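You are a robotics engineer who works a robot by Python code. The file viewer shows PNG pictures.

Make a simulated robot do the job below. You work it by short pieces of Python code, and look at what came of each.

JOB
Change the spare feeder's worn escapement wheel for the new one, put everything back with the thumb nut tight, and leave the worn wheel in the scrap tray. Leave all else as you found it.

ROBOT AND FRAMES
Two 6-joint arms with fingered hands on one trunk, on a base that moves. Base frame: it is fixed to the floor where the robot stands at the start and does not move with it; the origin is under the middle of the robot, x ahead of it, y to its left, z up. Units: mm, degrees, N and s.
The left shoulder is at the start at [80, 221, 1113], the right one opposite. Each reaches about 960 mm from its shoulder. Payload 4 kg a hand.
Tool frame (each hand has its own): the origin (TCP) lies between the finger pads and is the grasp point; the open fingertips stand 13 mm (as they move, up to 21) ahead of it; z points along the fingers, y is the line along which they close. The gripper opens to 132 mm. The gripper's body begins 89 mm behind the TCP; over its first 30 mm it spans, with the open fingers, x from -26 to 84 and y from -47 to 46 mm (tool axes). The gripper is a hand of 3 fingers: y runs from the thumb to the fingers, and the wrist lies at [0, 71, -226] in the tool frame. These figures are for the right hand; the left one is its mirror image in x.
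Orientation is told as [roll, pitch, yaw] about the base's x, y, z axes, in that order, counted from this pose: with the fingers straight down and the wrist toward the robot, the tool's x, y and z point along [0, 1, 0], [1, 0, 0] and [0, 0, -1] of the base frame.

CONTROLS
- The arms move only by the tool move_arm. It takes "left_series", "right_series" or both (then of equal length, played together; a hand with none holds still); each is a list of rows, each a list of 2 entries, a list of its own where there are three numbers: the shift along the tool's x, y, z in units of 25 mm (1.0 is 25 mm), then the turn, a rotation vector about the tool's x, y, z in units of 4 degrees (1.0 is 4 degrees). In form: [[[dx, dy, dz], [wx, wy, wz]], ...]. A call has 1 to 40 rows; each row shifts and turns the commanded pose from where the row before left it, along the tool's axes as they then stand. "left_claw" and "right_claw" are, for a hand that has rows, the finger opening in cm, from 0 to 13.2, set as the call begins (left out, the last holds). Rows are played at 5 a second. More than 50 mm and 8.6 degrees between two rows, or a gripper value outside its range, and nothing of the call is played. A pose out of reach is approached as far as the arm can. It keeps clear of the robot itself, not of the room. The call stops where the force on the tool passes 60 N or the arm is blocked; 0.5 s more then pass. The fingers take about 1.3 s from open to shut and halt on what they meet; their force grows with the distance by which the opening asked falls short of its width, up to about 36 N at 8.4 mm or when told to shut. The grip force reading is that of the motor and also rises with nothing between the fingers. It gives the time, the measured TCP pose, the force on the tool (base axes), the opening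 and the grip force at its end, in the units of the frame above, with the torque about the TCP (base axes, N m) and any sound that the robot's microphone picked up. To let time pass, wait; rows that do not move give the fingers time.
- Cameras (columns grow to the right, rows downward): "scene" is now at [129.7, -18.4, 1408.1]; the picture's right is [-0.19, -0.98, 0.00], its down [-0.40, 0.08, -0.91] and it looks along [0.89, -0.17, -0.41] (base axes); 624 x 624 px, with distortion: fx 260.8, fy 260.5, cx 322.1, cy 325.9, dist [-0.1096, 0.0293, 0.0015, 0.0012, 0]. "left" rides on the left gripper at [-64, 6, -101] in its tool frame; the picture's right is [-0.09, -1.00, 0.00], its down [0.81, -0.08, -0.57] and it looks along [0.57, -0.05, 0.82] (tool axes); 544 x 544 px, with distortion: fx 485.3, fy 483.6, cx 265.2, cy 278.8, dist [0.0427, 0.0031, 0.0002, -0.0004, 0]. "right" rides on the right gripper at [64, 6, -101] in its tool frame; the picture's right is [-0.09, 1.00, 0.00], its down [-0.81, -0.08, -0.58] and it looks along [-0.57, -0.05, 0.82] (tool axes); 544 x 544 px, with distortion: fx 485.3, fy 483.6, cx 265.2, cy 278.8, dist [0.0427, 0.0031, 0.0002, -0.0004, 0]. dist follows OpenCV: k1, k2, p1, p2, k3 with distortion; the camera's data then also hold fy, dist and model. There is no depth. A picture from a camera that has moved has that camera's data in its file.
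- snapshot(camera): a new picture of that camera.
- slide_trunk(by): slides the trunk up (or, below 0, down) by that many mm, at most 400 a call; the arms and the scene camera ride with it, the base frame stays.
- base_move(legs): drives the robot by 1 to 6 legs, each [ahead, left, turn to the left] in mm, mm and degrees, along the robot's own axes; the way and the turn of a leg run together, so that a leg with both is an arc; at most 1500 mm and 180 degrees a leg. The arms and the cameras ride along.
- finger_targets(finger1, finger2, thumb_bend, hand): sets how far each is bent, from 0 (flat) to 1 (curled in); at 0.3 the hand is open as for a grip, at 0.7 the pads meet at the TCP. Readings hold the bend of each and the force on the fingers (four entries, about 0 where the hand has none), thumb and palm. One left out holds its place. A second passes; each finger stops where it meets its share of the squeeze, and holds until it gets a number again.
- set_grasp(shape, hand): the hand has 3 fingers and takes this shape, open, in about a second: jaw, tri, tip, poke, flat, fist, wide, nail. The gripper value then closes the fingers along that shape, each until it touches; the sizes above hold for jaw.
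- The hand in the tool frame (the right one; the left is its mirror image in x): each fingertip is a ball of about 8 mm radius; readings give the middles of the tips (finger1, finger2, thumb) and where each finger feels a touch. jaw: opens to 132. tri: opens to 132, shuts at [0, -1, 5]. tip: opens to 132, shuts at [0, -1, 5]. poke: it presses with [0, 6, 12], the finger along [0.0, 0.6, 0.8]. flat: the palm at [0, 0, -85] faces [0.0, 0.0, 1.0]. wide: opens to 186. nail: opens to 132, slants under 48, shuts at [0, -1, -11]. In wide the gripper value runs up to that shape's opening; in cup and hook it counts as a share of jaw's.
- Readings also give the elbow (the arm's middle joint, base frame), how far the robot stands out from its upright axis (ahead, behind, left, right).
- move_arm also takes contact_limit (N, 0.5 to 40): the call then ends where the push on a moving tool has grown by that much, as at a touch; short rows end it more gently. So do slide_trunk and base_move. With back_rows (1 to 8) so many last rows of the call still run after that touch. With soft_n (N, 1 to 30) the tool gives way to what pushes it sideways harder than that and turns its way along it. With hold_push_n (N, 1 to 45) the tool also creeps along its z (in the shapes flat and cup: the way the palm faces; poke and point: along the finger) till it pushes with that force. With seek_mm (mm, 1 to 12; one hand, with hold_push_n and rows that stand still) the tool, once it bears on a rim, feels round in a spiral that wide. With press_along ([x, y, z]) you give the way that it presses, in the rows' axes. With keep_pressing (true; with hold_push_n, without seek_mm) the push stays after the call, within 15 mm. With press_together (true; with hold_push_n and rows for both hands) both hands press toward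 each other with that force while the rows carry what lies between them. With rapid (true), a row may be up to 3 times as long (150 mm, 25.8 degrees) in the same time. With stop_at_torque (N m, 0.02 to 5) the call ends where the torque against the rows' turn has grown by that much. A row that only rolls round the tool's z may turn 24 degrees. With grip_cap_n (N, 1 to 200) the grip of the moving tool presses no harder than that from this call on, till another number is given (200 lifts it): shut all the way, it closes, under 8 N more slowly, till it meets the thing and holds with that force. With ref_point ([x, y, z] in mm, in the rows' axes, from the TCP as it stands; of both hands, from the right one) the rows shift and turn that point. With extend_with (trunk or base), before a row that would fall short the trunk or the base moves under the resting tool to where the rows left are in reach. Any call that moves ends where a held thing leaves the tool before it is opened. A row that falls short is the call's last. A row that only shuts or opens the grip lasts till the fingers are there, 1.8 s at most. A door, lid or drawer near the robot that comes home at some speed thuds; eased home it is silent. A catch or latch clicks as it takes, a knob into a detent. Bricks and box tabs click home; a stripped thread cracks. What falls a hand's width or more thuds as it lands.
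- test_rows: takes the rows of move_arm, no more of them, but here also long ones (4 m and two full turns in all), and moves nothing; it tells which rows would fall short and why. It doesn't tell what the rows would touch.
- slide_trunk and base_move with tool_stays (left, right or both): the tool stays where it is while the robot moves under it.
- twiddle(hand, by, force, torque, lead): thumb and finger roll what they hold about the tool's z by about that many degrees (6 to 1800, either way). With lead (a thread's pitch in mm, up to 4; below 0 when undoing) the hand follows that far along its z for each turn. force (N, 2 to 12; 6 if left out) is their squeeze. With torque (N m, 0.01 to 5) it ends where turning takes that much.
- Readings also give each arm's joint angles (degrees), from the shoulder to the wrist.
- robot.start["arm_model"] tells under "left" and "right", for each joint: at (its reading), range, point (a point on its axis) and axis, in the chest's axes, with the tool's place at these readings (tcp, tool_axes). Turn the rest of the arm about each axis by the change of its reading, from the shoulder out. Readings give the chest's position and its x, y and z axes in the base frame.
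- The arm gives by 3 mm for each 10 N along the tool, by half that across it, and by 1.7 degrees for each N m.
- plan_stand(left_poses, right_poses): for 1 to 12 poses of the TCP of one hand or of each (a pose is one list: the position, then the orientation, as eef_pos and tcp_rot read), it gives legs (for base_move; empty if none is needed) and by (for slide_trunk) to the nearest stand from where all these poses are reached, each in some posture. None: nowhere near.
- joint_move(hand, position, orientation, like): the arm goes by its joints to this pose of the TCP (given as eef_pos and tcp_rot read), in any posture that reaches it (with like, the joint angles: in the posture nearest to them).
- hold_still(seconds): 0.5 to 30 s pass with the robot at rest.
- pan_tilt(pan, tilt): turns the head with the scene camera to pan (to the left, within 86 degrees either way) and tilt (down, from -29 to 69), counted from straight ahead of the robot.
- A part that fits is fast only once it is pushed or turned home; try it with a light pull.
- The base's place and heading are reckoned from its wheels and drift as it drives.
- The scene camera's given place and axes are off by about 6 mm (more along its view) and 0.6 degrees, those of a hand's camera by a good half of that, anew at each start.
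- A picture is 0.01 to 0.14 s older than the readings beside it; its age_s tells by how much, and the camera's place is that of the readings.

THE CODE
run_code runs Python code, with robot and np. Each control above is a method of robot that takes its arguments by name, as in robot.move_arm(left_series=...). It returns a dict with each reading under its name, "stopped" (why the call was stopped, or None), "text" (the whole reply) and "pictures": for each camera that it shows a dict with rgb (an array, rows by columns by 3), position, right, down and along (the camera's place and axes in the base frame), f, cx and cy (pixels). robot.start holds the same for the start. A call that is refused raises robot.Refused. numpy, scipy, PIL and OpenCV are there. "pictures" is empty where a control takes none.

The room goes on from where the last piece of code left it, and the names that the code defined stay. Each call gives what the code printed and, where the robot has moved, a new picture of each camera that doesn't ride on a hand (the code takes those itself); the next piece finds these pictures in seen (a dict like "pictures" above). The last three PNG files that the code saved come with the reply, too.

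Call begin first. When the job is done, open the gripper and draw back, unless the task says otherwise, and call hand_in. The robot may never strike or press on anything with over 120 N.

Request:
begin()

```text
The code runs in /workdir/runs/start0.
t: 0.0
left_eef_pos: [574.0, 400.1, 524.5]
left_tcp_rot: [10.6, -26.8, -2.5]
left_ft_force: [0.8, 0.1, 0.2]
left_torque: [0.01, 0.0, 0.01]
left_opening: 132.1
left_finger_force: 0.1
left_shape: jaw
left_bend: [0.3, 0.3, 0.3]
left_finger forces: [0.1, 0.0, 0.0, 0.0, 0.0, 0.1]
left_fingertips: [[-11.5, 74.3, 5.3], [12.4, 74.2, 5.1], [-0.3, -74.8, 4.7]]
left_joint angles: [17.2, 14.4, 0.0, 81.2, -12.7, -105.4, -16.1]
left_elbow: [205.0, 259.4, 760.5]
right_eef_pos: [237.6, -242.6, 1163.8]
right_tcp_rot: [0.0, 0.0, -0.1]
right_ft_force: [0.2, 0.1, 0.1]
right_torque: [0.04, -0.02, -0.01]
right_opening: 132.1
right_finger_force: 0.1
right_shape: jaw
right_bend: [0.3, 0.3, 0.3]
right_finger forces: [0.1, 0.0, 0.0, 0.1, 0.0, 0.0]
right_fingertips: [[12.0, 73.8, 4.8], [-12.5, 74.4, 5.6], [-0.5, -74.7, 4.1]]
right_joint angles: [5.5, 79.2, 0.0, 132.8, 3.7, 108.2, -3.1]
right_elbow: [451.6, -258.1, 1081.3]
trunk travel left (down, up): [-365.0, 475.0]
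robot x, y, heading: [-2.6, -4.0, 0.1]
stands out: [654.0, 290.0, 423.0, 311.0]
chest position: [2.4, 0.5, 1112.7]
chest axes: [[1.0, 0.0, -0.0027], [0.0, 1.0, -0.0002], [0.0027, 0.0002, 1.0]]
head pan, tilt: [-11.0, 24.2]
at 0 s; pictures: scene
```

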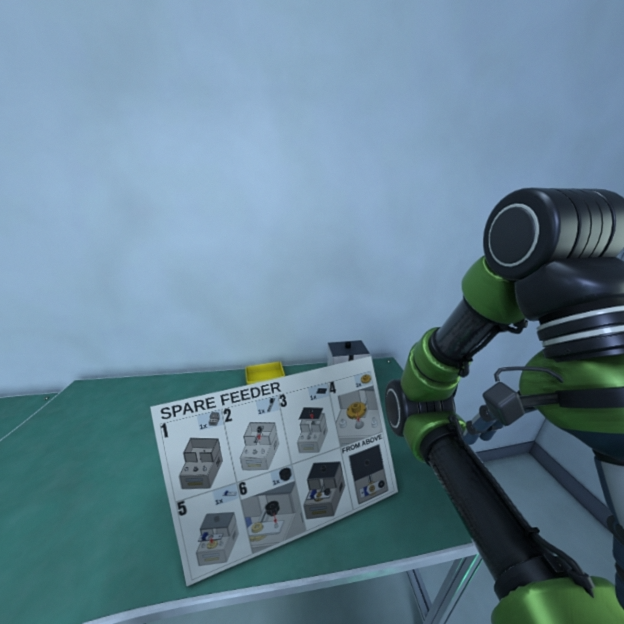

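```python
from PIL import Image
import cv2, json
print(robot.start.keys())
print(robot.start['arm_model'])
def save(p,name,scale=1,crop=None):
    im=Image.fromarray(p['rgb'])
    if crop: im=im.crop(crop)
    if scale!=1: im=im.resize((int(im.width*scale),int(im.height*scale)),Image.LANCZOS)
    im.save(name)
r=robot.snapshot(camera='scene'); print(r['text'])
p=r['pictures']['scene']; print({k:v for k,v in p.items() if k!='rgb'})
save(p,'a.png',4,(140,330,420,600))
for c in ['left','right']:
    r=robot.snapshot(camera=c); save(r['pictures'][c],c+'.png')
```

```text
dict_keys(['stopped', 'text', 't', 'left_eef_pos', 'left_tcp_rot', 'left_ft_force', 'left_torque', 'left_opening', 'left_finger_force', 'left_shape', 'left_bend', 'left_finger forces', 'left_fingertips', 'left_joint angles', 'left_elbow', 'right_eef_pos', 'right_tcp_rot', 'right_ft_force', 'right_torque', 'right_opening', 'right_finger_force', 'right_shape', 'right_bend', 'right_finger forces', 'right_fingertips', 'right_joint angles', 'right_elbow', 'trunk travel left (down, up)', 'robot x, y, heading', 'stands out', 'chest position', 'chest axes', 'head pan, tilt', 'pictures', 'arm_model'])
{'left': {'at': [17.18, 14.44, 0.0, 81.21, -12.67, -105.41, -16.14], 'range': [[-107.0, 107.0], [-66.0, 124.0], [0.0, 0.0], [2.0, 147.0], [-164.0, 164.0], [-115.0, 115.0], [-172.0, 172.0]], 'point': [[76.7, 220.6, 104.0], [77.0, 220.6, 0.4], [104.1, 228.9, -108.5], [202.4, 259.1, -352.9], [310.1, 292.4, -379.6], [531.1, 360.8, -356.1], [515.4, 371.4, -423.5]], 'axis': [[-0.0027, -0.0002, 1.0], [0.2953, -0.9554, 0.0006], [0.0, 0.0, 0.0], [0.2953, -0.9554, 0.0006], [-0.9505, -0.2939, -0.1011], [0.3093, -0.9257, -0.2177], [0.224, -0.1515, 0.9627]], 'slides': [False, False, False, False, False, False, False], 'tcp': [570.7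, 400.7, -585.8], 'tool_axes': [[-0.0402, 0.9856, 0.1645], [0.8899, -0.0396, 0.4543], [0.4543, 0.1646, -0.8755]]}, 'right': {'at': [5.53, 79.23, 0.0, 132.81, 3.71, 108.2, -3.08], 'range': [[-107.0, 107.0], [-66.0, 124.0], [0.0, 0.0], [2.0, 147.0], [-164.0, 164.0], [-115.0, 115.0], [-172.0, 172.0]], 'point': [[76.7, -221.1, 103.9], [77.0, -221.1, 0.3], [187.0, -231.7, -20.4], [450.8, -257.2, -31.5], [424.7, -254.8, 81.4], [301.4, -242.9, 278.2], [256.7, -242.9, 224.3]], 'axis': [[0.0027, 0.0002, -1.0], [-0.0963, -0.9953, -0.0005], [0.0, 0.0, 0.0], [-0.0963, -0.9953, -0.0005], [-0.5303, 0.0509, 0.8462], [-0.0416, -0.9986, 0.0341], [-0.6387, 0.0004, -0.7694]], 'slides': [False, False, False, False, False, False, False], 'tcp': [231.9, -242.8, 52.2], 'tool_axes': [[0.0002, 1.0, 0.0003], [1.0, -0.0002, 0.0053], [0.0053, 0.0003, -1.0]]}}
taken
{'position': array([ 129.7,  -18.4, 1408.1]), 'right': array([-1.916e-01, -9.815e-01,  7.000e-04]), 'down': array([-0.4044,  0.0783, -0.9112]), 'along': array([ 0.8943, -0.1749, -0.4119]), 'f': 260.8, 'cx': 322.1, 'cy': 325.9, 'fy': 260.5, 'dist': array([-0.1096,  0.0293,  0.0015,  0.0012,  0.    ]), 'model': 'radial', 'age_s': 0.035}
at 0 s; pictures: a.png, left.png, right.png
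```

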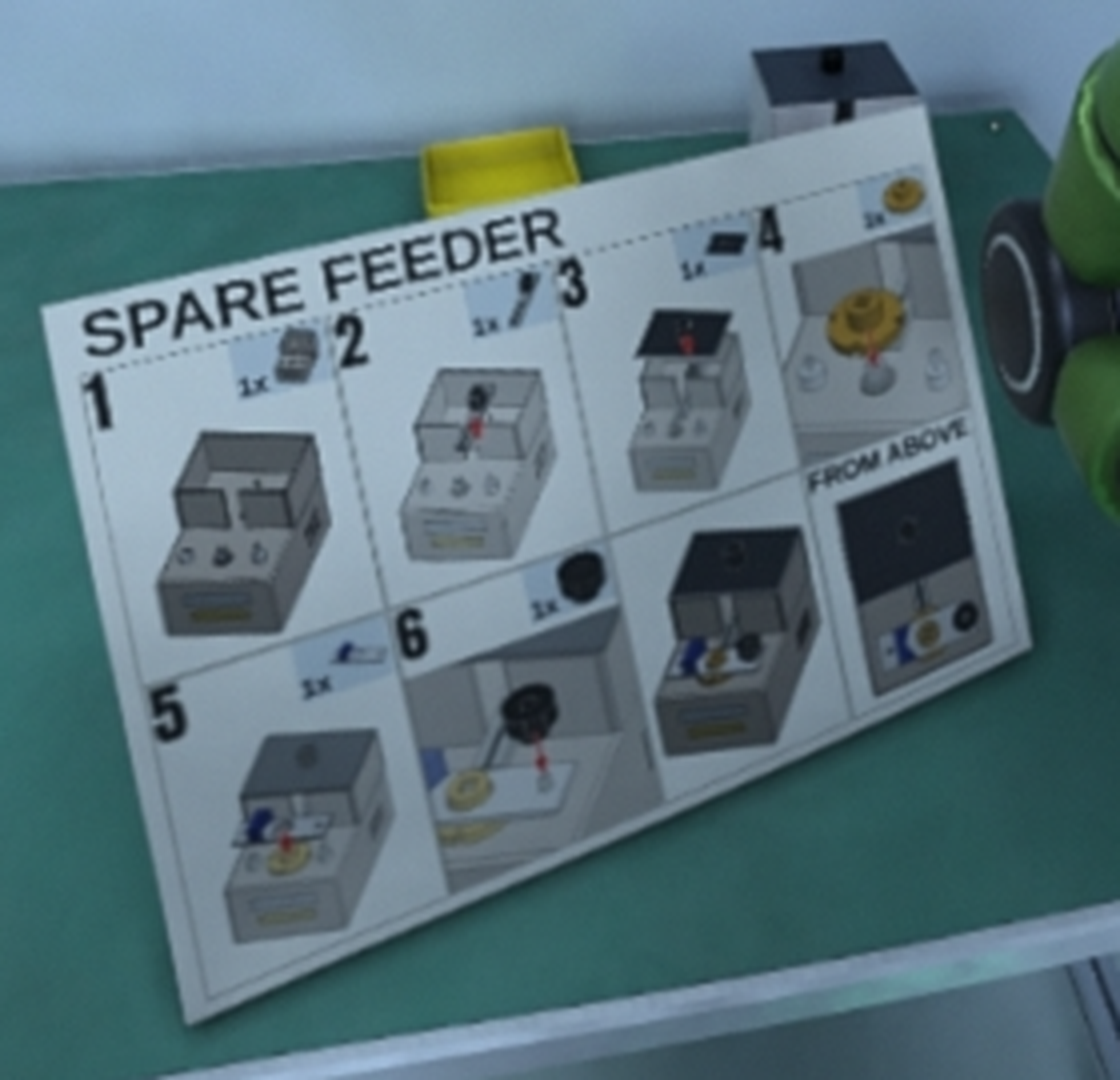

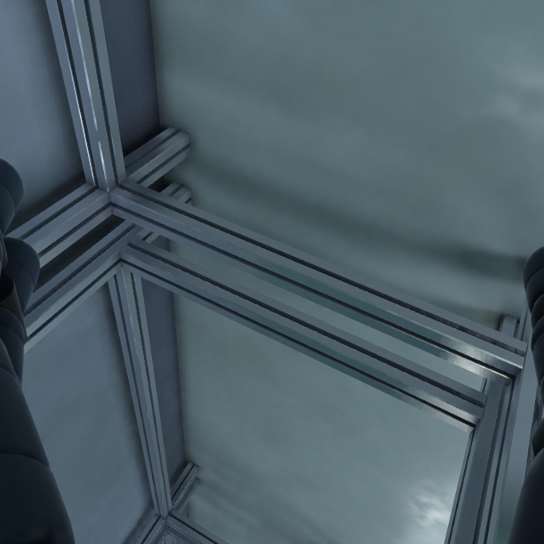

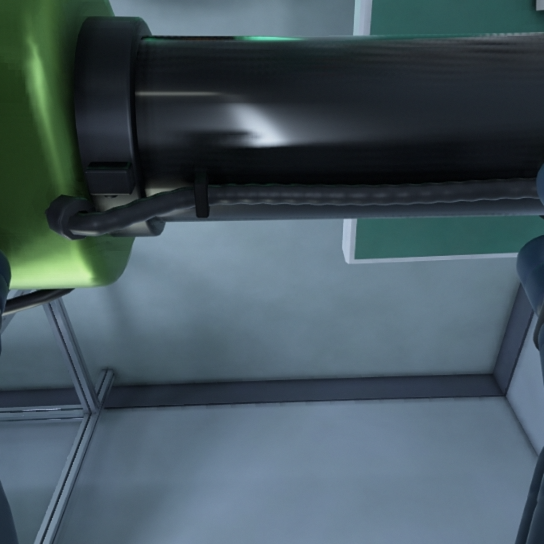

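```python
ims=[]
for i,(pan,tilt) in enumerate([(0,50),(50,40),(-50,45)]):
    r=robot.pan_tilt(pan=pan,tilt=tilt)
    p=robot.snapshot(camera='scene')['pictures']['scene']
    ims.append(p); save(p,f's{i}.png',1.5)
    print({k:v for k,v in p.items() if k in('position','right','down','along')})
```

```text
{'position': array([1.1460e+02, 3.0000e-01, 1.3674e+03]), 'right': array([ 4.e-04, -1.e+00,  2.e-04]), 'down': array([-7.669e-01, -5.000e-04, -6.418e-01]), 'along': array([ 6.418e-01,  1.000e-04, -7.669e-01])}
{'position': array([  91.3,   69.1, 1382.4]), 'right': array([ 0.767 , -0.6416, -0.0019]), 'down': array([-0.4137, -0.4923, -0.7659]), 'along': array([ 0.4904,  0.5882, -0.643 ])}
{'position': array([  88.8,  -65.1, 1374.6]), 'right': array([-0.7651, -0.6439,  0.0022]), 'down': array([-0.4573,  0.541 , -0.7058]), 'along': array([ 0.4533, -0.541 , -0.7084])}
at 5 s; pictures: scene, s0.png, s1.png, s2.png
```

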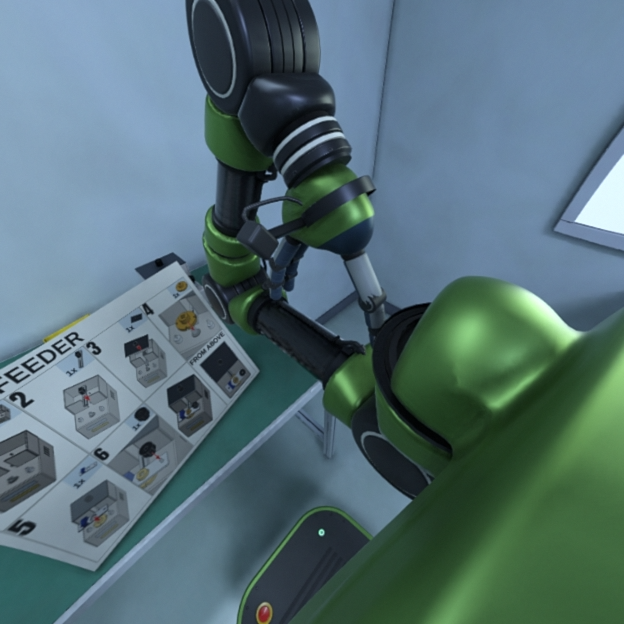

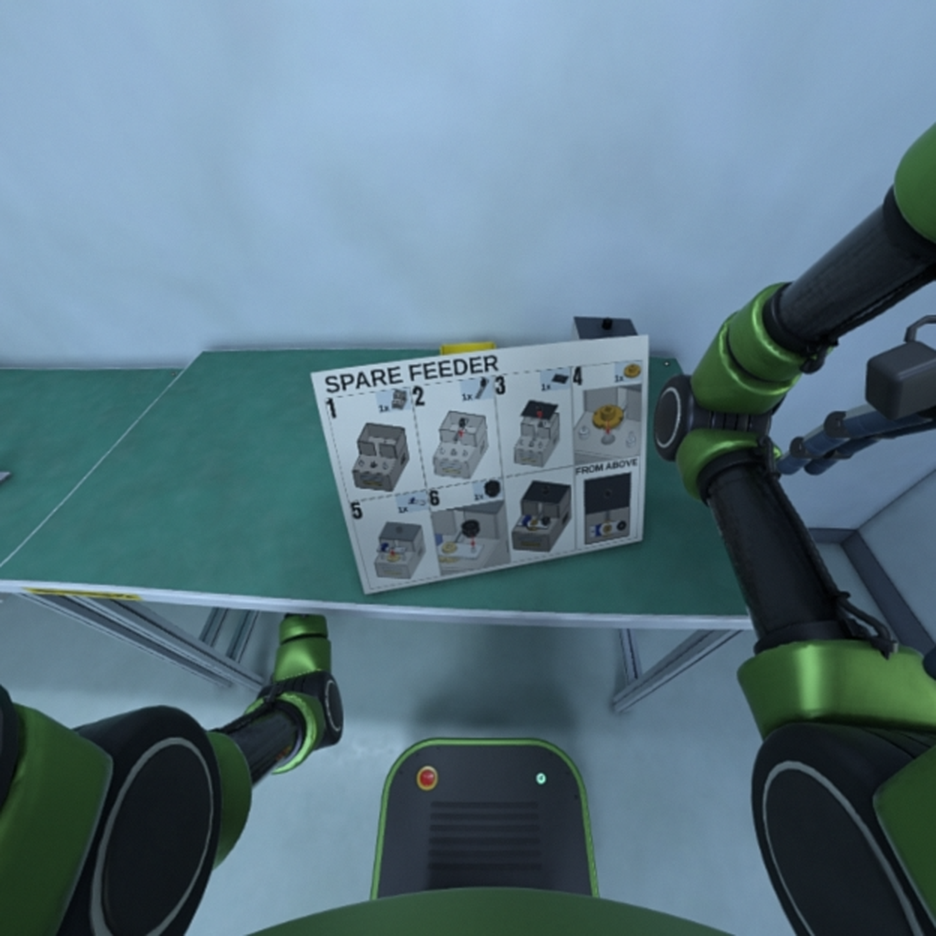

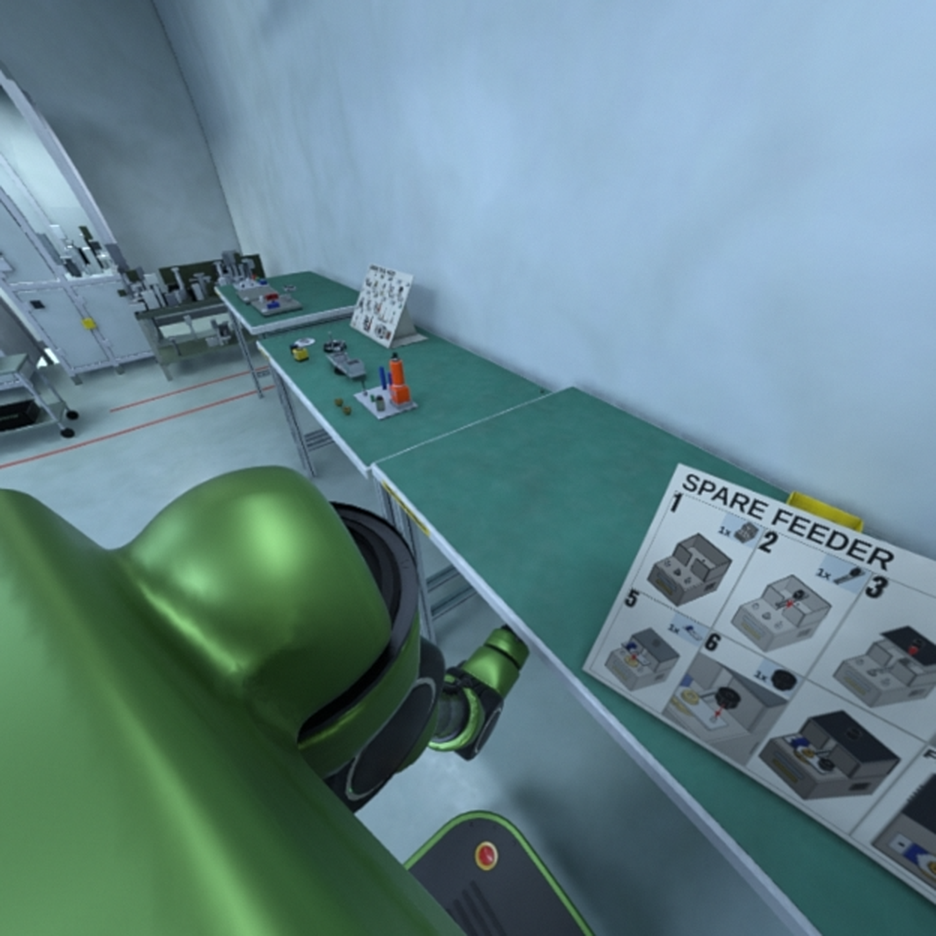

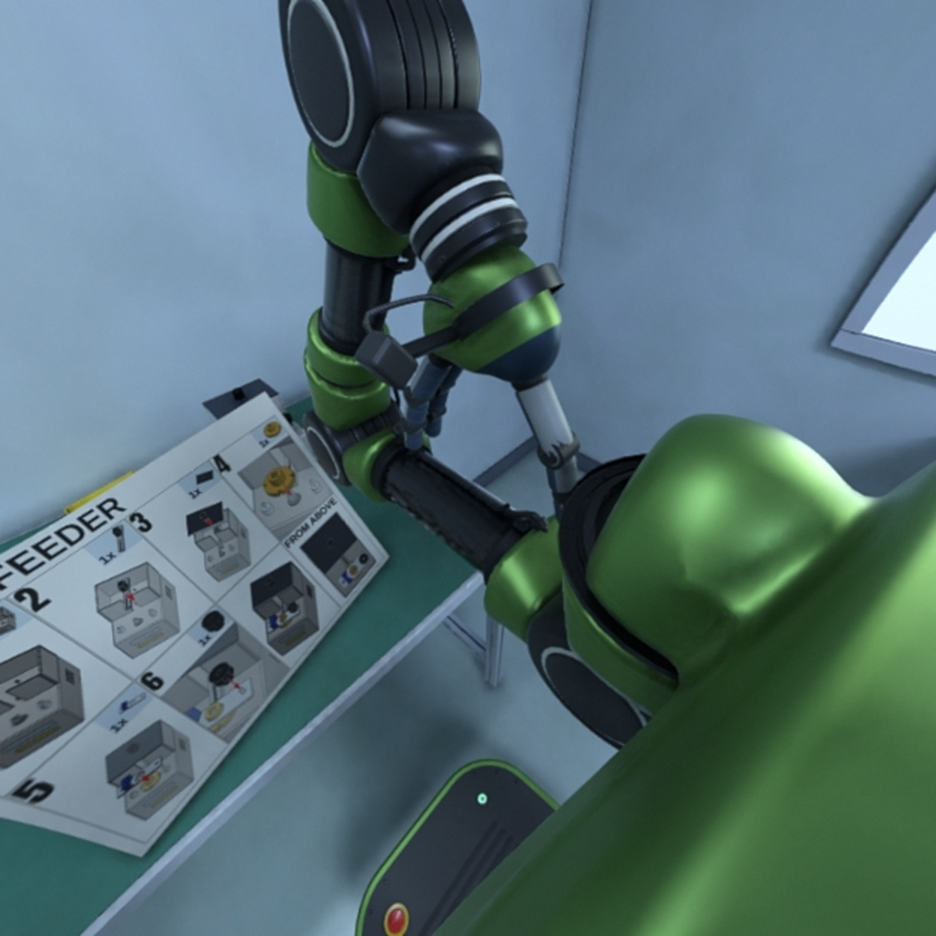

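```python
from scipy.spatial.transform import Rotation as Rot
def Kof(p): return np.array([[p['f'],0,p['cx']],[0,p.get('fy',p['f']),p['cy']],[0,0,1.]])
def Rc(p):
    M=np.stack([p['right'],p['down'],p['along']],1).astype(float)
    U,S,Vt=np.linalg.svd(M); return U@Vt
def ray(p,u,v):
    n=cv2.undistortPointsIter(np.array([[[u,v]]],float),Kof(p),np.array(p['dist'],float),None,None,(3,100,1e-9))[0,0]
    d=Rc(p)@np.array([n[0],n[1],1.]); return np.array(p['position'],float),d/np.linalg.norm(d)
def onz(p,u,v,z):
    o,d=ray(p,u,v); return o+d*(z-o[2])/d[2]
def tri(obs):
    A=np.zeros((3,3));b=np.zeros(3);rs=[]
    for p,u,v in obs:
        o,d=ray(p,u,v);M=np.eye(3)-np.outer(d,d);A+=M;b+=M@o;rs.append((o,M))
    x=np.linalg.solve(A,b); return x,[round(float(np.linalg.norm(M@(x-o))),2) for o,M in rs]
def proj(p,X):
    X=np.atleast_2d(np.array(X,float)); Y=(X-p['position'])@Rc(p)
    return cv2.projectPoints(Y,np.zeros(3),np.zeros(3),Kof(p),np.array(p['dist'],float))[0][:,0]
np.set_printoptions(precision=2,suppress=True,linewidth=160)
P0=robot.start['pictures']['scene']
s0,s1,s2=ims
print('TL',tri([(P0,151,406),(s0,311/1.5,373/1.5),(s1,679/1.5,464/1.5)]))
print('BL',tri([(P0,187,586),(s0,364/1.5,593/1.5),(s1,583/1.5,668/1.5),(s2,142/1.5,855/1.5)]))
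print('TR',tri([(P0,371,355),(s0,648/1.5,335/1.5),(s2,266/1.5,393/1.5)]))
print('BR',tri([(P0,398,492),(s0,643/1.5,541/1.5),(s2,389/1.5,557/1.5)]))
print('table back left',tri([(P0,76,380),(s0,203/1.5,351/1.5),(s1,574/1.5,388/1.5)]))
for z in (800,850,900):
    print(z,onz(s0,364/1.5,603/1.5,z),onz(s0,740/1.5,616/1.5,z),onz(s0,0,579/1.5,z),onz(s0,203/1.5,351/1.5,z),onz(s0,676/1.5,359/1.5,z))
```

```text
TL (array([ 492.82,  197.12, 1121.25]), [0.26, 0.39, 0.25])
BL (array([347.19, 166.42, 860.61]), [1.87, 1.25, 1.98, 1.33])
TR (array([ 594.  , -218.44, 1113.36]), [1.15, 0.9, 2.04])
BR (array([ 423.74, -238.39,  876.27]), [0.49, 0.56, 0.58])
table back left (array([994.47, 725.25, 872.16]), [1.68, 1.7, 2.93])
800 [359.51 184.34 800.  ] [ 332.89 -397.76  800.  ] [386.64 843.15 800.  ] [1125.52  834.34  800.  ] [1059.34 -532.22  800.  ]
850 [337.93 168.12 850.  ] [ 313.65 -362.68  850.  ] [362.67 768.87 850.  ] [1036.44  760.84  850.  ] [ 976.09 -485.3   850.  ]
900 [316.35 151.9  900.  ] [ 294.41 -327.6   900.  ] [338.7 694.6 900. ] [947.35 687.35 900.  ] [ 892.84 -438.37  900.  ]
at 5 s; pictures: none, as the robot has not moved
```

```python
for i,(pan,tilt) in enumerate([(86,25),(-86,25)]):
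    r=robot.pan_tilt(pan=pan,tilt=tilt)
    p=robot.snapshot(camera='scene')['pictures']['scene']
    save(p,f's{i}.png',1.3)
r=robot.pan_tilt(pan=0,tilt=42)
p=robot.snapshot(camera='scene')['pictures']['scene']
save(p,'a.png',4.5,(200,250,450,450))
```

```text
at 13 s; pictures: scene, s0.png, s1.png, a.png
```

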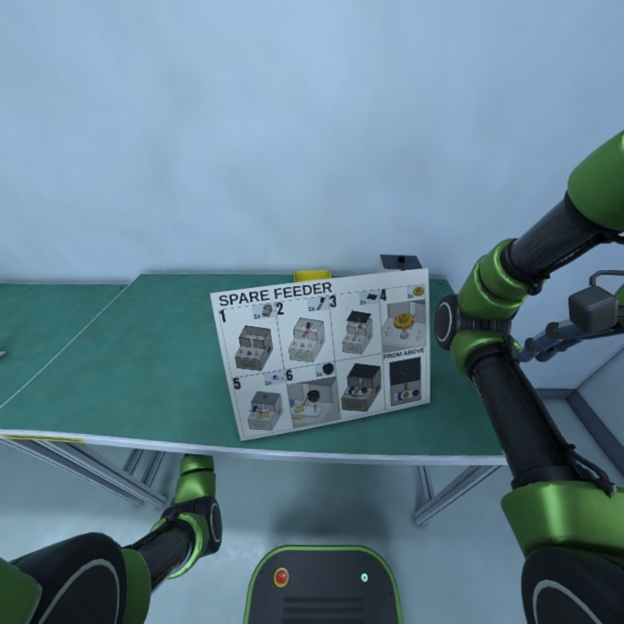

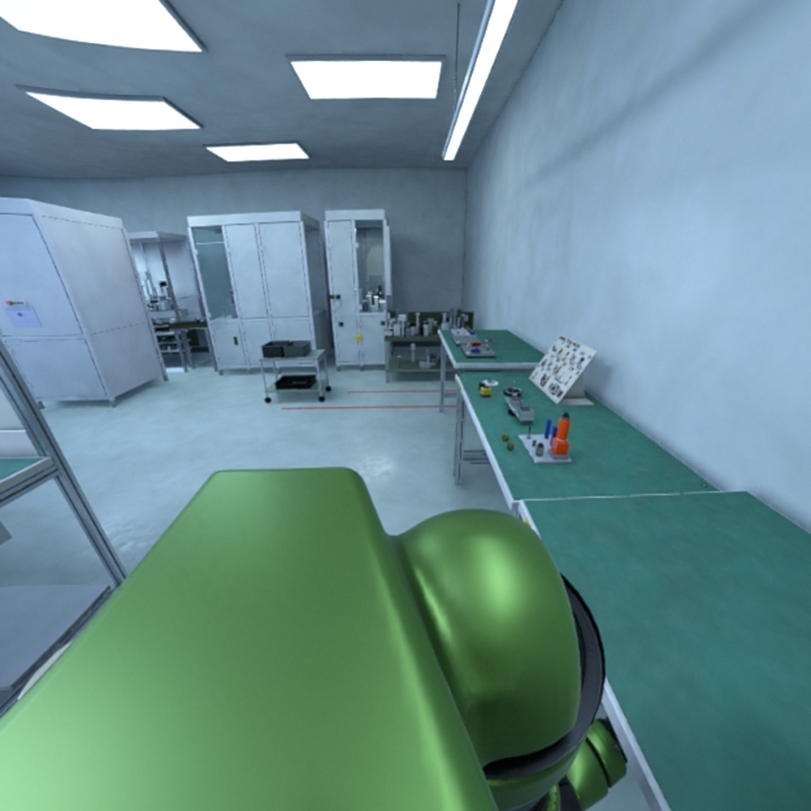

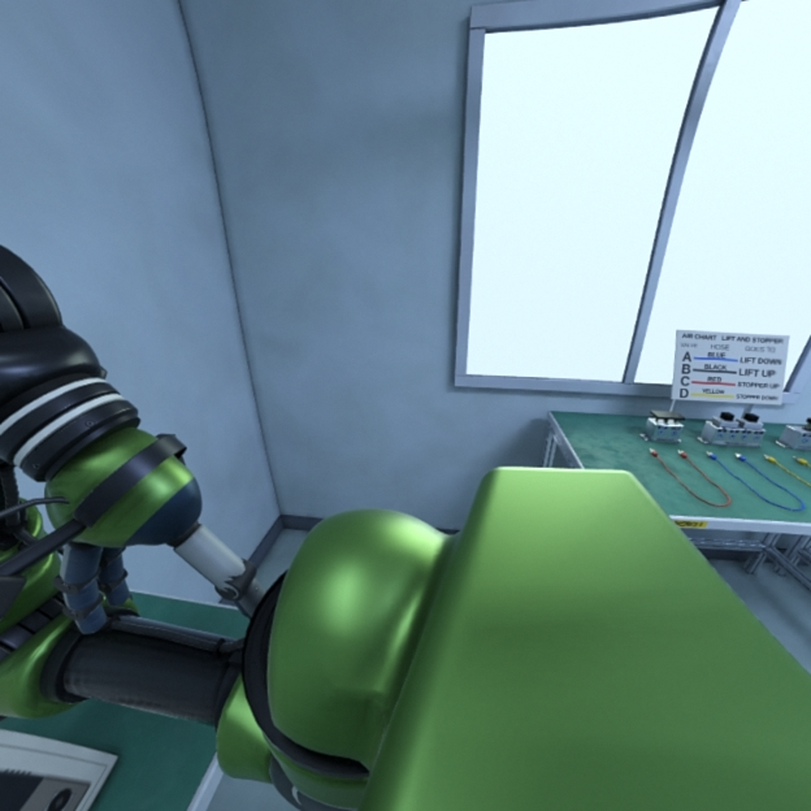

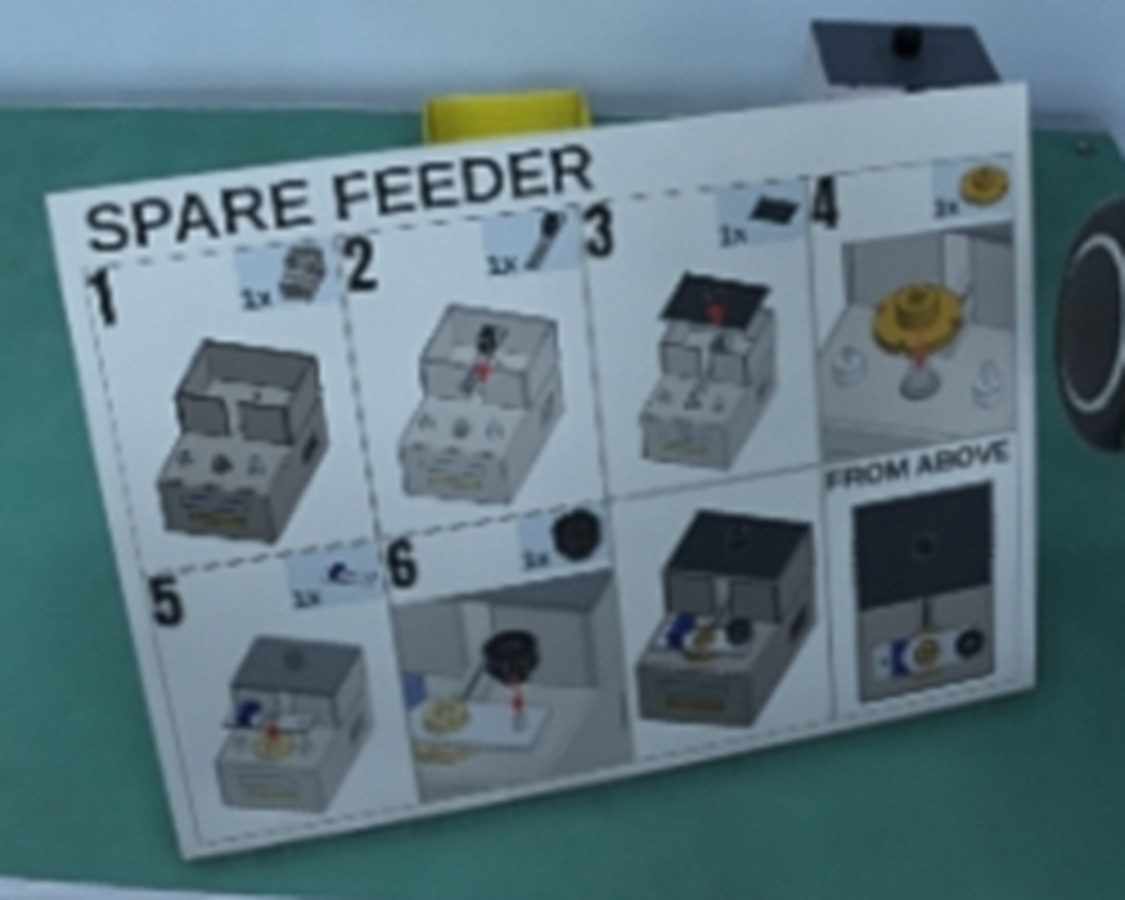

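```python
R0=np.array([[0,1,0],[1,0,0],[0,0,-1.]]).T
def Rof(rpy): return Rot.from_euler('xyz',rpy,degrees=True).as_matrix()@R0
def rpyof(R): return Rot.from_matrix(R@R0.T).as_euler('xyz',degrees=True)
S={}
def upd(r):
    for k,v in r.items():
        if k not in('pictures','text'): S[k]=v
    return r
upd(robot.hold_still(seconds=0.5))
def pose(h): return np.array(S[h+'_eef_pos'],float),Rof(S[h+'_tcp_rot'])
def mkrows(p0,Ra,p1,Rb,step=30,ang=6,nmin=1):
    rv=Rot.from_matrix(Ra.T@Rb).as_rotvec()
    n=max(nmin,int(np.ceil(np.linalg.norm(p1-p0)/step)),int(np.ceil(np.degrees(np.linalg.norm(rv))/ang)))
    rows=[];R=Ra.copy();d=(p1-p0)/n
    for i in range(n):
        rows.append([list(map(float,R.T@d/25)),list(map(float,np.degrees(rv)/n/4))])
        R=R@Rot.from_rotvec(rv/n).as_matrix()
    return rows
def st(h):
    print(h,'pos',np.array(S[h+'_eef_pos']),'rot',np.array(S[h+'_tcp_rot']),'F',S[h+'_ft_force'],'T',S[h+'_torque'],'open',S[h+'_opening'],'grip',S[h+'_finger_force'],'stopped',S.get('stopped'))
def go(h,pos=None,rpy=None,R=None,step=30,ang=6,claw=None,test=False,quiet=False,nmin=1,**kw):
    p0,Ra=pose(h)
    p1=p0 if pos is None else np.array(pos,float)
    Rb=R if R is not None else (Ra if rpy is None else Rof(rpy))
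    rows=mkrows(p0,Ra,p1,Rb,step,ang,nmin)
    if test:
        r=robot.test_rows(**{h+'_series':rows[:40]}); print(r['text']); return r
    while rows:
        a={h+'_series':rows[:40]}; rows=rows[40:]
        if claw is not None: a[h+'_claw']=claw
        r=upd(robot.move_arm(**a,**kw))
        if r['stopped']: break
    if not quiet: st(h)
    return r
AM=robot.start['arm_model']
def fk(h,q):
    m=AM[h]; T=np.eye(4); pts=[]
    for i in range(7):
        a=np.array(m['axis'][i]);p=np.array(m['point'][i])
        pts.append(T[:3,:3]@p+T[:3,3])
        if np.linalg.norm(a)<.5: continue
        R=Rot.from_rotvec(a/np.linalg.norm(a)*np.radians(q[i]-m['at'][i])).as_matrix()
        Ti=np.eye(4);Ti[:3,:3]=R;Ti[:3,3]=p-R@p;T=T@Ti
    return T[:3,:3]@np.array(m['tcp'])+T[:3,3],T[:3,:3]@np.array(m['tool_axes']).T,np.array(pts)
from scipy.optimize import least_squares
def ik(h,pos,R,q0,chest=None,heading=None):
    c=np.array(S['chest position'] if chest is None else chest,float)
    C=np.array(S['chest axes']).T if heading is None else Rot.from_euler('z',heading,degrees=True).as_matrix()
    pl=C.T@(np.array(pos,float)-c);Rl=C.T@R
    idx=[0,1,3,4,5,6];rg=np.array(AM[h]['range'])[idx]
    def full(x):
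        q=np.zeros(7);q[idx]=x;return q
    def f(x):
        p,Rr,_=fk(h,full(x));return np.r_[p-pl,300*Rot.from_matrix(Rl.T@Rr).as_rotvec()]
    s=least_squares(f,np.clip(np.array(q0,float)[idx],rg[:,0]+.1,rg[:,1]-.1),bounds=(rg[:,0],rg[:,1]))
    q=full(s.x);return q,np.linalg.norm(s.fun),(C@fk(h,q)[2].T).T+c
for tgt,rp in [([180,430,540],[10,-26,0]),([150,480,560],[10,-26,20])]:
    print(ik('left',tgt,Rof(rp),S['left_joint angles']))
    go('left',tgt,rp,test=True)
```

```text
(array([ 68.53, -31.19,   0.  , 127.22, -16.21, -93.89, -64.44]), np.float64(3.0797700206866966e-13), array([[  79.38,  221.12, 1216.55],
       [  79.41,  221.12, 1112.95],
       [  58.08,  166.89, 1016.68],
       [  20.25,   70.63,  772.53],
       [  61.53,  175.65,  746.29],
       [ 146.11,  390.87,  770.74],
       [ 128.81,  400.16,  703.54]]))
left hand would fall short: row 11, 12, 13, 14 (row 11: the arm would meet the robot's body; short by 16.0 mm and 0.0 degrees; another posture of the arm reaches the last pose; with extend_with the robot looks for a place from which the rows are in reach)
left fingertips at the last pose, as now bent (base frame): [[249.0, 419.0, 566.0], [247.0, 443.0, 570.0], [114.0, 431.0, 503.0]]
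(array([  76.08,  -25.25,    0.  ,  127.1 ,  -16.64, -102.95,  -54.17]), np.float64(3.378050606583605e-13), array([[  79.38,  221.12, 1216.55],
       [  79.41,  221.13, 1112.95],
       [  67.86,  174.53, 1011.17],
       [  49.21,   99.19,  757.63],
       [  76.84,  210.74,  742.97],
       [ 131.54,  431.64,  790.74],
       [ 112.1 ,  434.46,  723.54]]))
every row is in reach
left fingertips at the last pose, as now bent (base frame): [[219.0, 494.0, 586.0], [209.0, 516.0, 590.0], [88.0, 459.0, 524.0]]
at 13 s; pictures: scene
```

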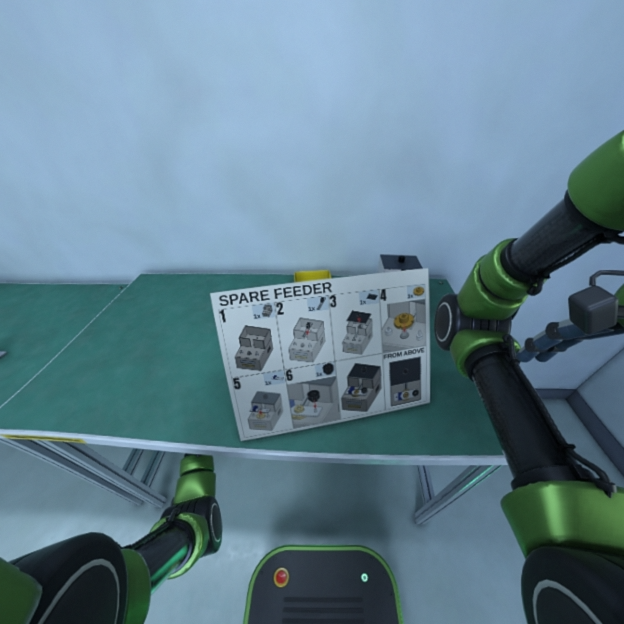

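```python
for tgt,rp in [([530,400,470],[10,-26,0]),([340,440,460],[10,-26,10]),([140,540,470],[10,-26,50])]:
    q,e,pts=ik('left',tgt,Rof(rp),S['left_joint angles']); print(q,e,pts[3],pts[5])
go('left',[530,400,470],[10,-26,0],step=15,contact_limit=15)
if not S['stopped']: go('left',[340,440,460],[10,-26,10],step=20)
if not S['stopped']: go('left',[140,540,470],[10,-26,50],step=20)
print(S['left_elbow'],S['left_joint angles'],S['stands out'])
```

```text
[ 18.54   9.43   0.    78.79 -11.96 -99.33 -13.83] 1.3097846327737078e-13 [173.17 252.5  749.28] [496.12 360.86 700.74]
[ 36.7  -13.21   0.   101.44 -13.4  -97.54 -21.87] 2.257075663491279e-13 [ 40.33 191.95 739.25] [313.43 395.57 690.74]
[ 75.58 -15.74   0.   105.22 -13.26 -99.02 -21.07] 3.134016087564421e-13 [ 63.21 158.   741.76] [148.2  488.89 700.74]
left pos [528.  400.9 469. ] rot [ 10.  -26.   -0.2] F [-0.2, 0.8, 0.6] T [0.02, -0.01, -0.01] open 132.1 grip 0.1 stopped None
left pos [340.7 438.3 460.2] rot [ 10.2 -26.1  10.3] F [0.5, -0.2, 0.4] T [0.0, 0.0, 0.03] open 132.1 grip 0.0 stopped None
left pos [141.  541.2 472.4] rot [ 10.1 -25.7  49.7] F [-0.3, 0.6, 0.3] T [0.04, 0.0, -0.02] open 132.1 grip 0.0 stopped None
[63.1, 158.3, 740.3] [75.7, -15.5, 0.0, 105.6, -13.5, -99.7, -21.7] [529.0, 290.0, 614.0, 310.0]
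at 23 s; pictures: scene
```

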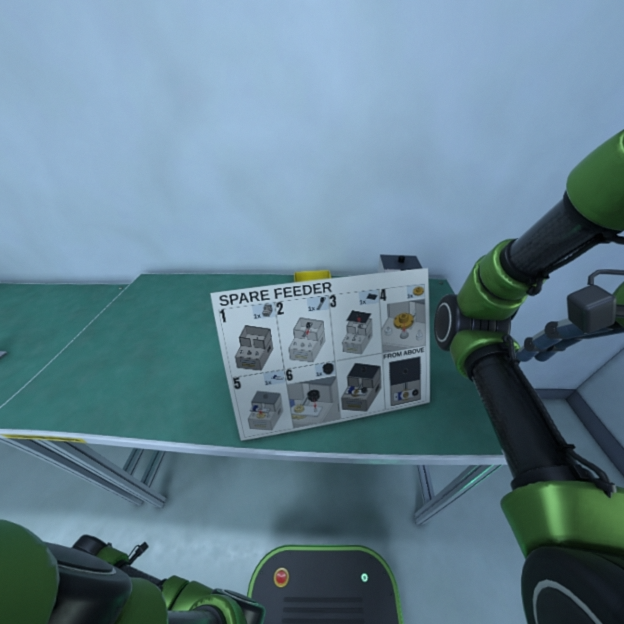

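```python
upd(robot.slide_trunk(by=380)); st('left'); st('right'); print(S['chest position'],S['trunk travel left (down, up)'])
upd(robot.pan_tilt(pan=-5,tilt=50))
p=robot.snapshot(camera='scene')['pictures']['scene']; H1=p
save(p,'a.png',4,(220,220,470,440))
```

```text
left pos [141.9 541.2 851.8] rot [ 10.1 -25.7  49.7] F [0.3, 0.0, 0.3] T [-0.02, 0.01, 0.01] open 132.1 grip 0.1 stopped None
right pos [ 239.1 -241.1 1542.6] rot [ 0.   0.1 -0.1] F [-0.3, 0.8, 0.7] T [0.03, -0.01, 0.0] open 132.1 grip 0.0 stopped None
[2.5, 0.5, 1490.4] [-745.0, 95.0]
at 29 s; pictures: scene, a.png
```

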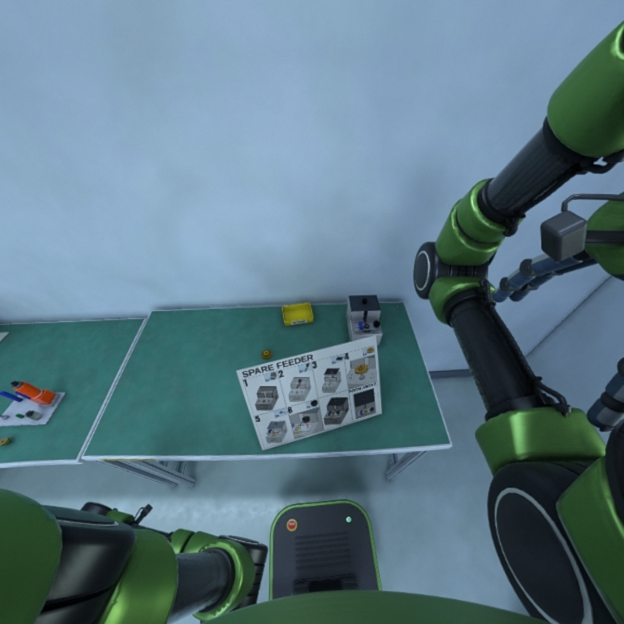

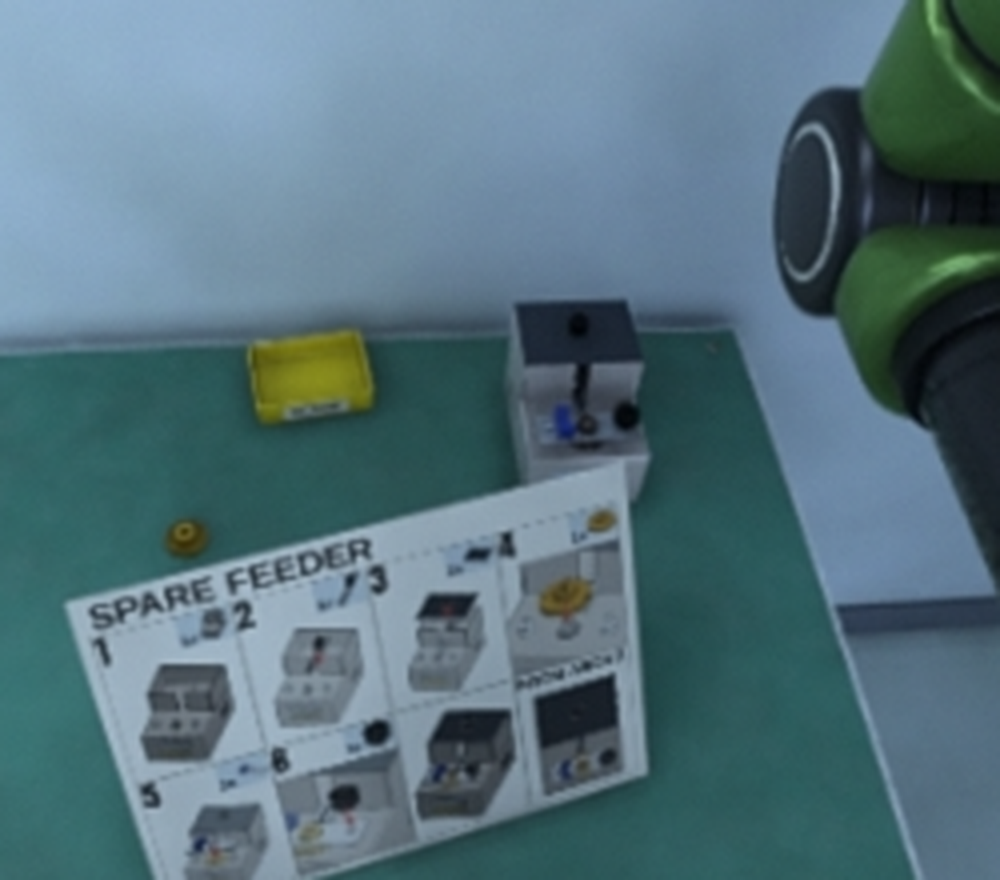

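```python
def c4(u,v): return 220+u/4,220+v/4
print('lid knob',tri([(H1,*c4(578,325)),(P0,140+833/4,330+60/4)]))
print('lid back left',tri([(H1,*c4(515,303)),(P0,140+752/4,330+51/4)]))
print('lid back right',tri([(H1,*c4(626,301)),(P0,140+885/4,330+41/4)]))
print('lid front left',tri([(H1,*c4(525,364)),(P0,140+772/4,330+106/4)]))
print('tray bl',tri([(H1,*c4(249,341)),(P0,140+422/4,330+147/4)]))
print('board TL',tri([(H1,236,371),(P0,151,406)]),tri([(H1,*c4(623,461)),(P0,371,355)]),tri([(H1,262,450),(P0,187,586)]))
print('table corner',tri([(H1,152,310),(P0,76,380)]))
for n,uv,z in [('new',(186,535),875),('tray',(310,380),870),('nut',(626,415),980),('wheel',(587,424),970),('tbr',(735,328),868)]:
    print(n,onz(H1,*c4(*uv),z))
print(onz(H1,451,446,868),onz(H1,83,458,868))
```

```text
lid knob (array([ 851.02, -246.01,  999.75]), [0.72, 0.72])
lid back left (array([ 901.41, -189.63,  987.48]), [0.31, 0.31])
lid back right (array([ 891.86, -306.07,  990.4 ]), [0.03, 0.03])
lid front left (array([ 817.9 , -187.41,  982.29]), [0.6, 0.6])
tray bl (array([985.85, 105.22, 871.14]), [1.38, 1.38])
board TL (array([ 494.12,  198.38, 1120.12]), [0.17, 0.17]) (array([ 581.9 , -212.7 , 1122.39]), [0.83, 0.83]) (array([351.94, 170.73, 844.66]), [0.56, 0.56])
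table corner (array([1045.88,  766.84,  842.8 ]), [0.99, 0.99])
new [714.16 164.08 875.  ]
tray [918.51  33.92 870.  ]
nut [ 744.77 -274.2   980.  ]
wheel [ 745.01 -237.09  970.  ]
tbr [ 961.36 -476.31  868.  ]
[ 298.44 -446.25  868.  ] [349.98 765.72 868.  ]
at 29 s; pictures: none, as the robot has not moved
```

```python
def allik(h,pos,R,chest=None,heading=None,n=14):
    rng=np.random.default_rng(0);rg=np.array(AM[h]['range']);out=[]
    for i in range(n):
        q0=rng.uniform(rg[:,0],rg[:,1]); q0[0]=rng.uniform(-40,40);q0[1]=rng.uniform(10,70)
        q,e,pts=ik(h,pos,R,q0,chest,heading)
        if e<1 and not any(np.abs(q-o[0]).max()<2 for o in out): out.append((q,pts))
    return out
for yaw in (0,45,90,135,180,-135,-90):
    for pos in ([600,-300,1300],):
        for q,pts in allik('right',pos,Rof([0,0,yaw])): print(yaw,pos,q,'elbow',pts[3],'wrist',pts[5])
print()
for yaw in (0,45,90,135,180,-135,-90):
    for q,pts in allik('right',[770,-245,940],Rof([0,0,yaw]),chest=[120,-150,1500],heading=0): print(yaw,q,'elbow',pts[3],'wrist',pts[5])
```

```text

90 [-18.97  39.65   0.    44.64 142.2   97.69 108.24] elbow [ 451.59 -283.67 1236.5 ] wrist [ 770.09 -174.29 1165.62]
90 [-18.97  39.63   0.    44.69 -37.81 -97.72 -71.77] elbow [ 451.49 -283.71 1236.4 ] wrist [ 770.   -174.27 1165.6 ]
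135 [-18.63  27.64   0.    65.1  143.57  75.73  67.42] elbow [ 394.52 -304.63 1186.27] wrist [ 720.06 -194.96 1165.63]
135 [ -18.63   27.63    0.     65.13  -36.43  -75.75 -112.58] elbow [ 394.45 -304.67 1186.22] wrist [ 719.99 -194.95 1165.58]
180 [ -14.11   21.51    0.     74.63  -10.69  -57.62 -163.31] elbow [ 365.48 -328.84 1165.83] wrist [ 699.25 -244.94 1165.58]
-135 [  -8.29   23.36    0.     71.82 -154.63   63.77  -41.56] elbow [ 379.48 -344.5  1171.61] wrist [ 719.99 -295.   1165.61]
-135 [ -8.28  23.35   0.    71.83  25.36 -63.78 138.45] elbow [ 379.42 -344.53 1171.58] wrist [ 719.92 -294.95 1165.6 ]
-90 [  -5.52   32.4     0.     57.27 -140.12   86.31  -85.87] elbow [ 429.64 -348.54 1204.64] wrist [ 769.99 -315.74 1165.59]
-90 [ -5.51  32.38   0.    57.29  39.87 -86.33  94.13] elbow [ 429.57 -348.58 1204.58] wrist [ 769.92 -315.7  1165.62]
at 29 s; pictures: none, as the robot has not moved
```

```python
print('right leg foot',onz(s0,617/1.5,710/1.5,0),onz(H1,388,478,0))
print('left leg foot',onz(H1,190,487,0))
print('base front',tri([(H1,320,500),(s0,484/1.5,739/1.5)]))
print('estop',tri([(H1,292,524),(s0,427/1.5,777/1.5)]),tri([(H1,349,519),(s0,541/1.5,778/1.5)]))
print('base side',onz(H1,270,560,230),onz(H1,379,560,230))
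print('room corner',tri([(s0,855/1.5,531/1.5),(s2,532/1.5,437/1.5)]),onz(s0,845/1.5,545/1.5,0),onz(H1,450,377,0))
for pos,rp in [([620,-330,1230],[0,0,90]),([700,-300,1150],[0,0,90]),([620,-330,1230],[20,0,90]),([620,-330,1230],[0,0,120])]:
  for cz in (1490,1580):
    for q,pts in allik('right',pos,Rof(rp),chest=[2,0,cz],heading=0,n=8): print(pos,rp,cz,q,'elbow',pts[3],'wrist',pts[5])
```

```text
right leg foot [ 340.17 -425.82    0.  ] [ 344.85 -425.59    0.  ]
left leg foot [384.22 766.16   0.  ]
base front (array([ 287.76,   -5.21, -220.22]), [2.97, 2.97])
estop (array([152.88, 129.57, 290.83]), [1.19, 1.19]) (array([ 153.55, -143.41,  197.9 ]), [0.22, 0.22])
base side [ 23.14 238.76 230.  ] [ -19.64 -252.54  230.  ]
room corner (array([ 619.09, -943.1 ,  598.59]), [1.37, 1.37]) [  942.04 -1583.72     0.  ] [  974.79 -1069.57    -0.  ]
[620, -330, 1230] [0, 0, 90] 1580 [  4.04  33.75   0.    91.15 135.5  113.75  63.14] elbow [ 319.04 -237.88 1290.23] wrist [ 620.07 -259.31 1455.63]
[620, -330, 1230] [0, 0, 90] 1580 [   4.04   33.74    0.     91.18  -44.51 -113.77 -116.86] elbow [ 318.98 -237.87 1290.18] wrist [ 620.03 -259.25 1455.58]
[700, -300, 1150] [0, 0, 90] 1490 [  0.76  46.17   0.    69.84 137.07 109.28  71.94] elbow [ 376.39 -224.91 1258.82] wrist [ 700.07 -229.3  1375.63]
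[700, -300, 1150] [0, 0, 90] 1490 [   0.76   46.16    0.     69.88  -42.95 -109.3  -108.07] elbow [ 376.34 -224.91 1258.74] wrist [ 700.02 -229.25 1375.58]
[700, -300, 1150] [0, 0, 90] 1580 [  0.76  42.11   0.    61.96 139.18 100.37  80.18] elbow [ 359.24 -224.68 1328.31] wrist [ 700.08 -229.3  1375.63]
[700, -300, 1150] [0, 0, 90] 1580 [   0.76   42.09    0.     62.    -40.83 -100.39  -99.83] elbow [ 359.17 -224.69 1328.24] wrist [ 700.02 -229.25 1375.59]
[620, -330, 1230] [0, 0, 120] 1490 [  5.38  37.64   0.   102.38 145.95 110.47  33.86] elbow [ 337.63 -245.27 1217.23] wrist [ 584.69 -268.76 1455.63]
[620, -330, 1230] [0, 0, 120] 1490 [   5.39   37.63    0.    102.41  -34.05 -110.49 -146.14] elbow [ 337.57 -245.27 1217.17] wrist [ 584.66 -268.7  1455.58]
[620, -330, 1230] [0, 0, 120] 1580 [  5.39  29.2    0.    99.21 147.74 100.74  40.44] elbow [ 294.91 -241.25 1272.05] wrist [ 584.7  -268.76 1455.63]
[620, -330, 1230] [0, 0, 120] 1580 [   5.39   29.18    0.     99.24  -32.27 -100.75 -139.56] elbow [ 294.85 -241.25 1272.01] wrist [ 584.66 -268.7  1455.58]
at 29 s; pictures: none, as the robot has not moved
```

```python
upd(robot.slide_trunk(by=80))
r=upd(robot.joint_move(hand='right',position=[630,-330,1240],orientation=[0,0,105],like=[5,33,0,95,142,105,50]))
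st('right');print(S['right_joint angles'],S['right_elbow'],S['chest position'])
def snap(c): return robot.snapshot(camera=c)['pictures'][c]
A1=snap('right');save(A1,'a.png',2)
```

```text
right pos [ 629.1 -328.7 1239.8] rot [  0.   -0.1 104.6] F [0.3, -0.1, -0.7] T [-0.02, 0.0, -0.03] open 132.1 grip 0.1 stopped None
[4.5, 34.0, 0.0, 94.9, 140.3, 108.4, 50.9] [320.7, -239.2, 1283.2] [3.6, -0.2, 1572.5]
at 35 s; pictures: scene, a.png
```

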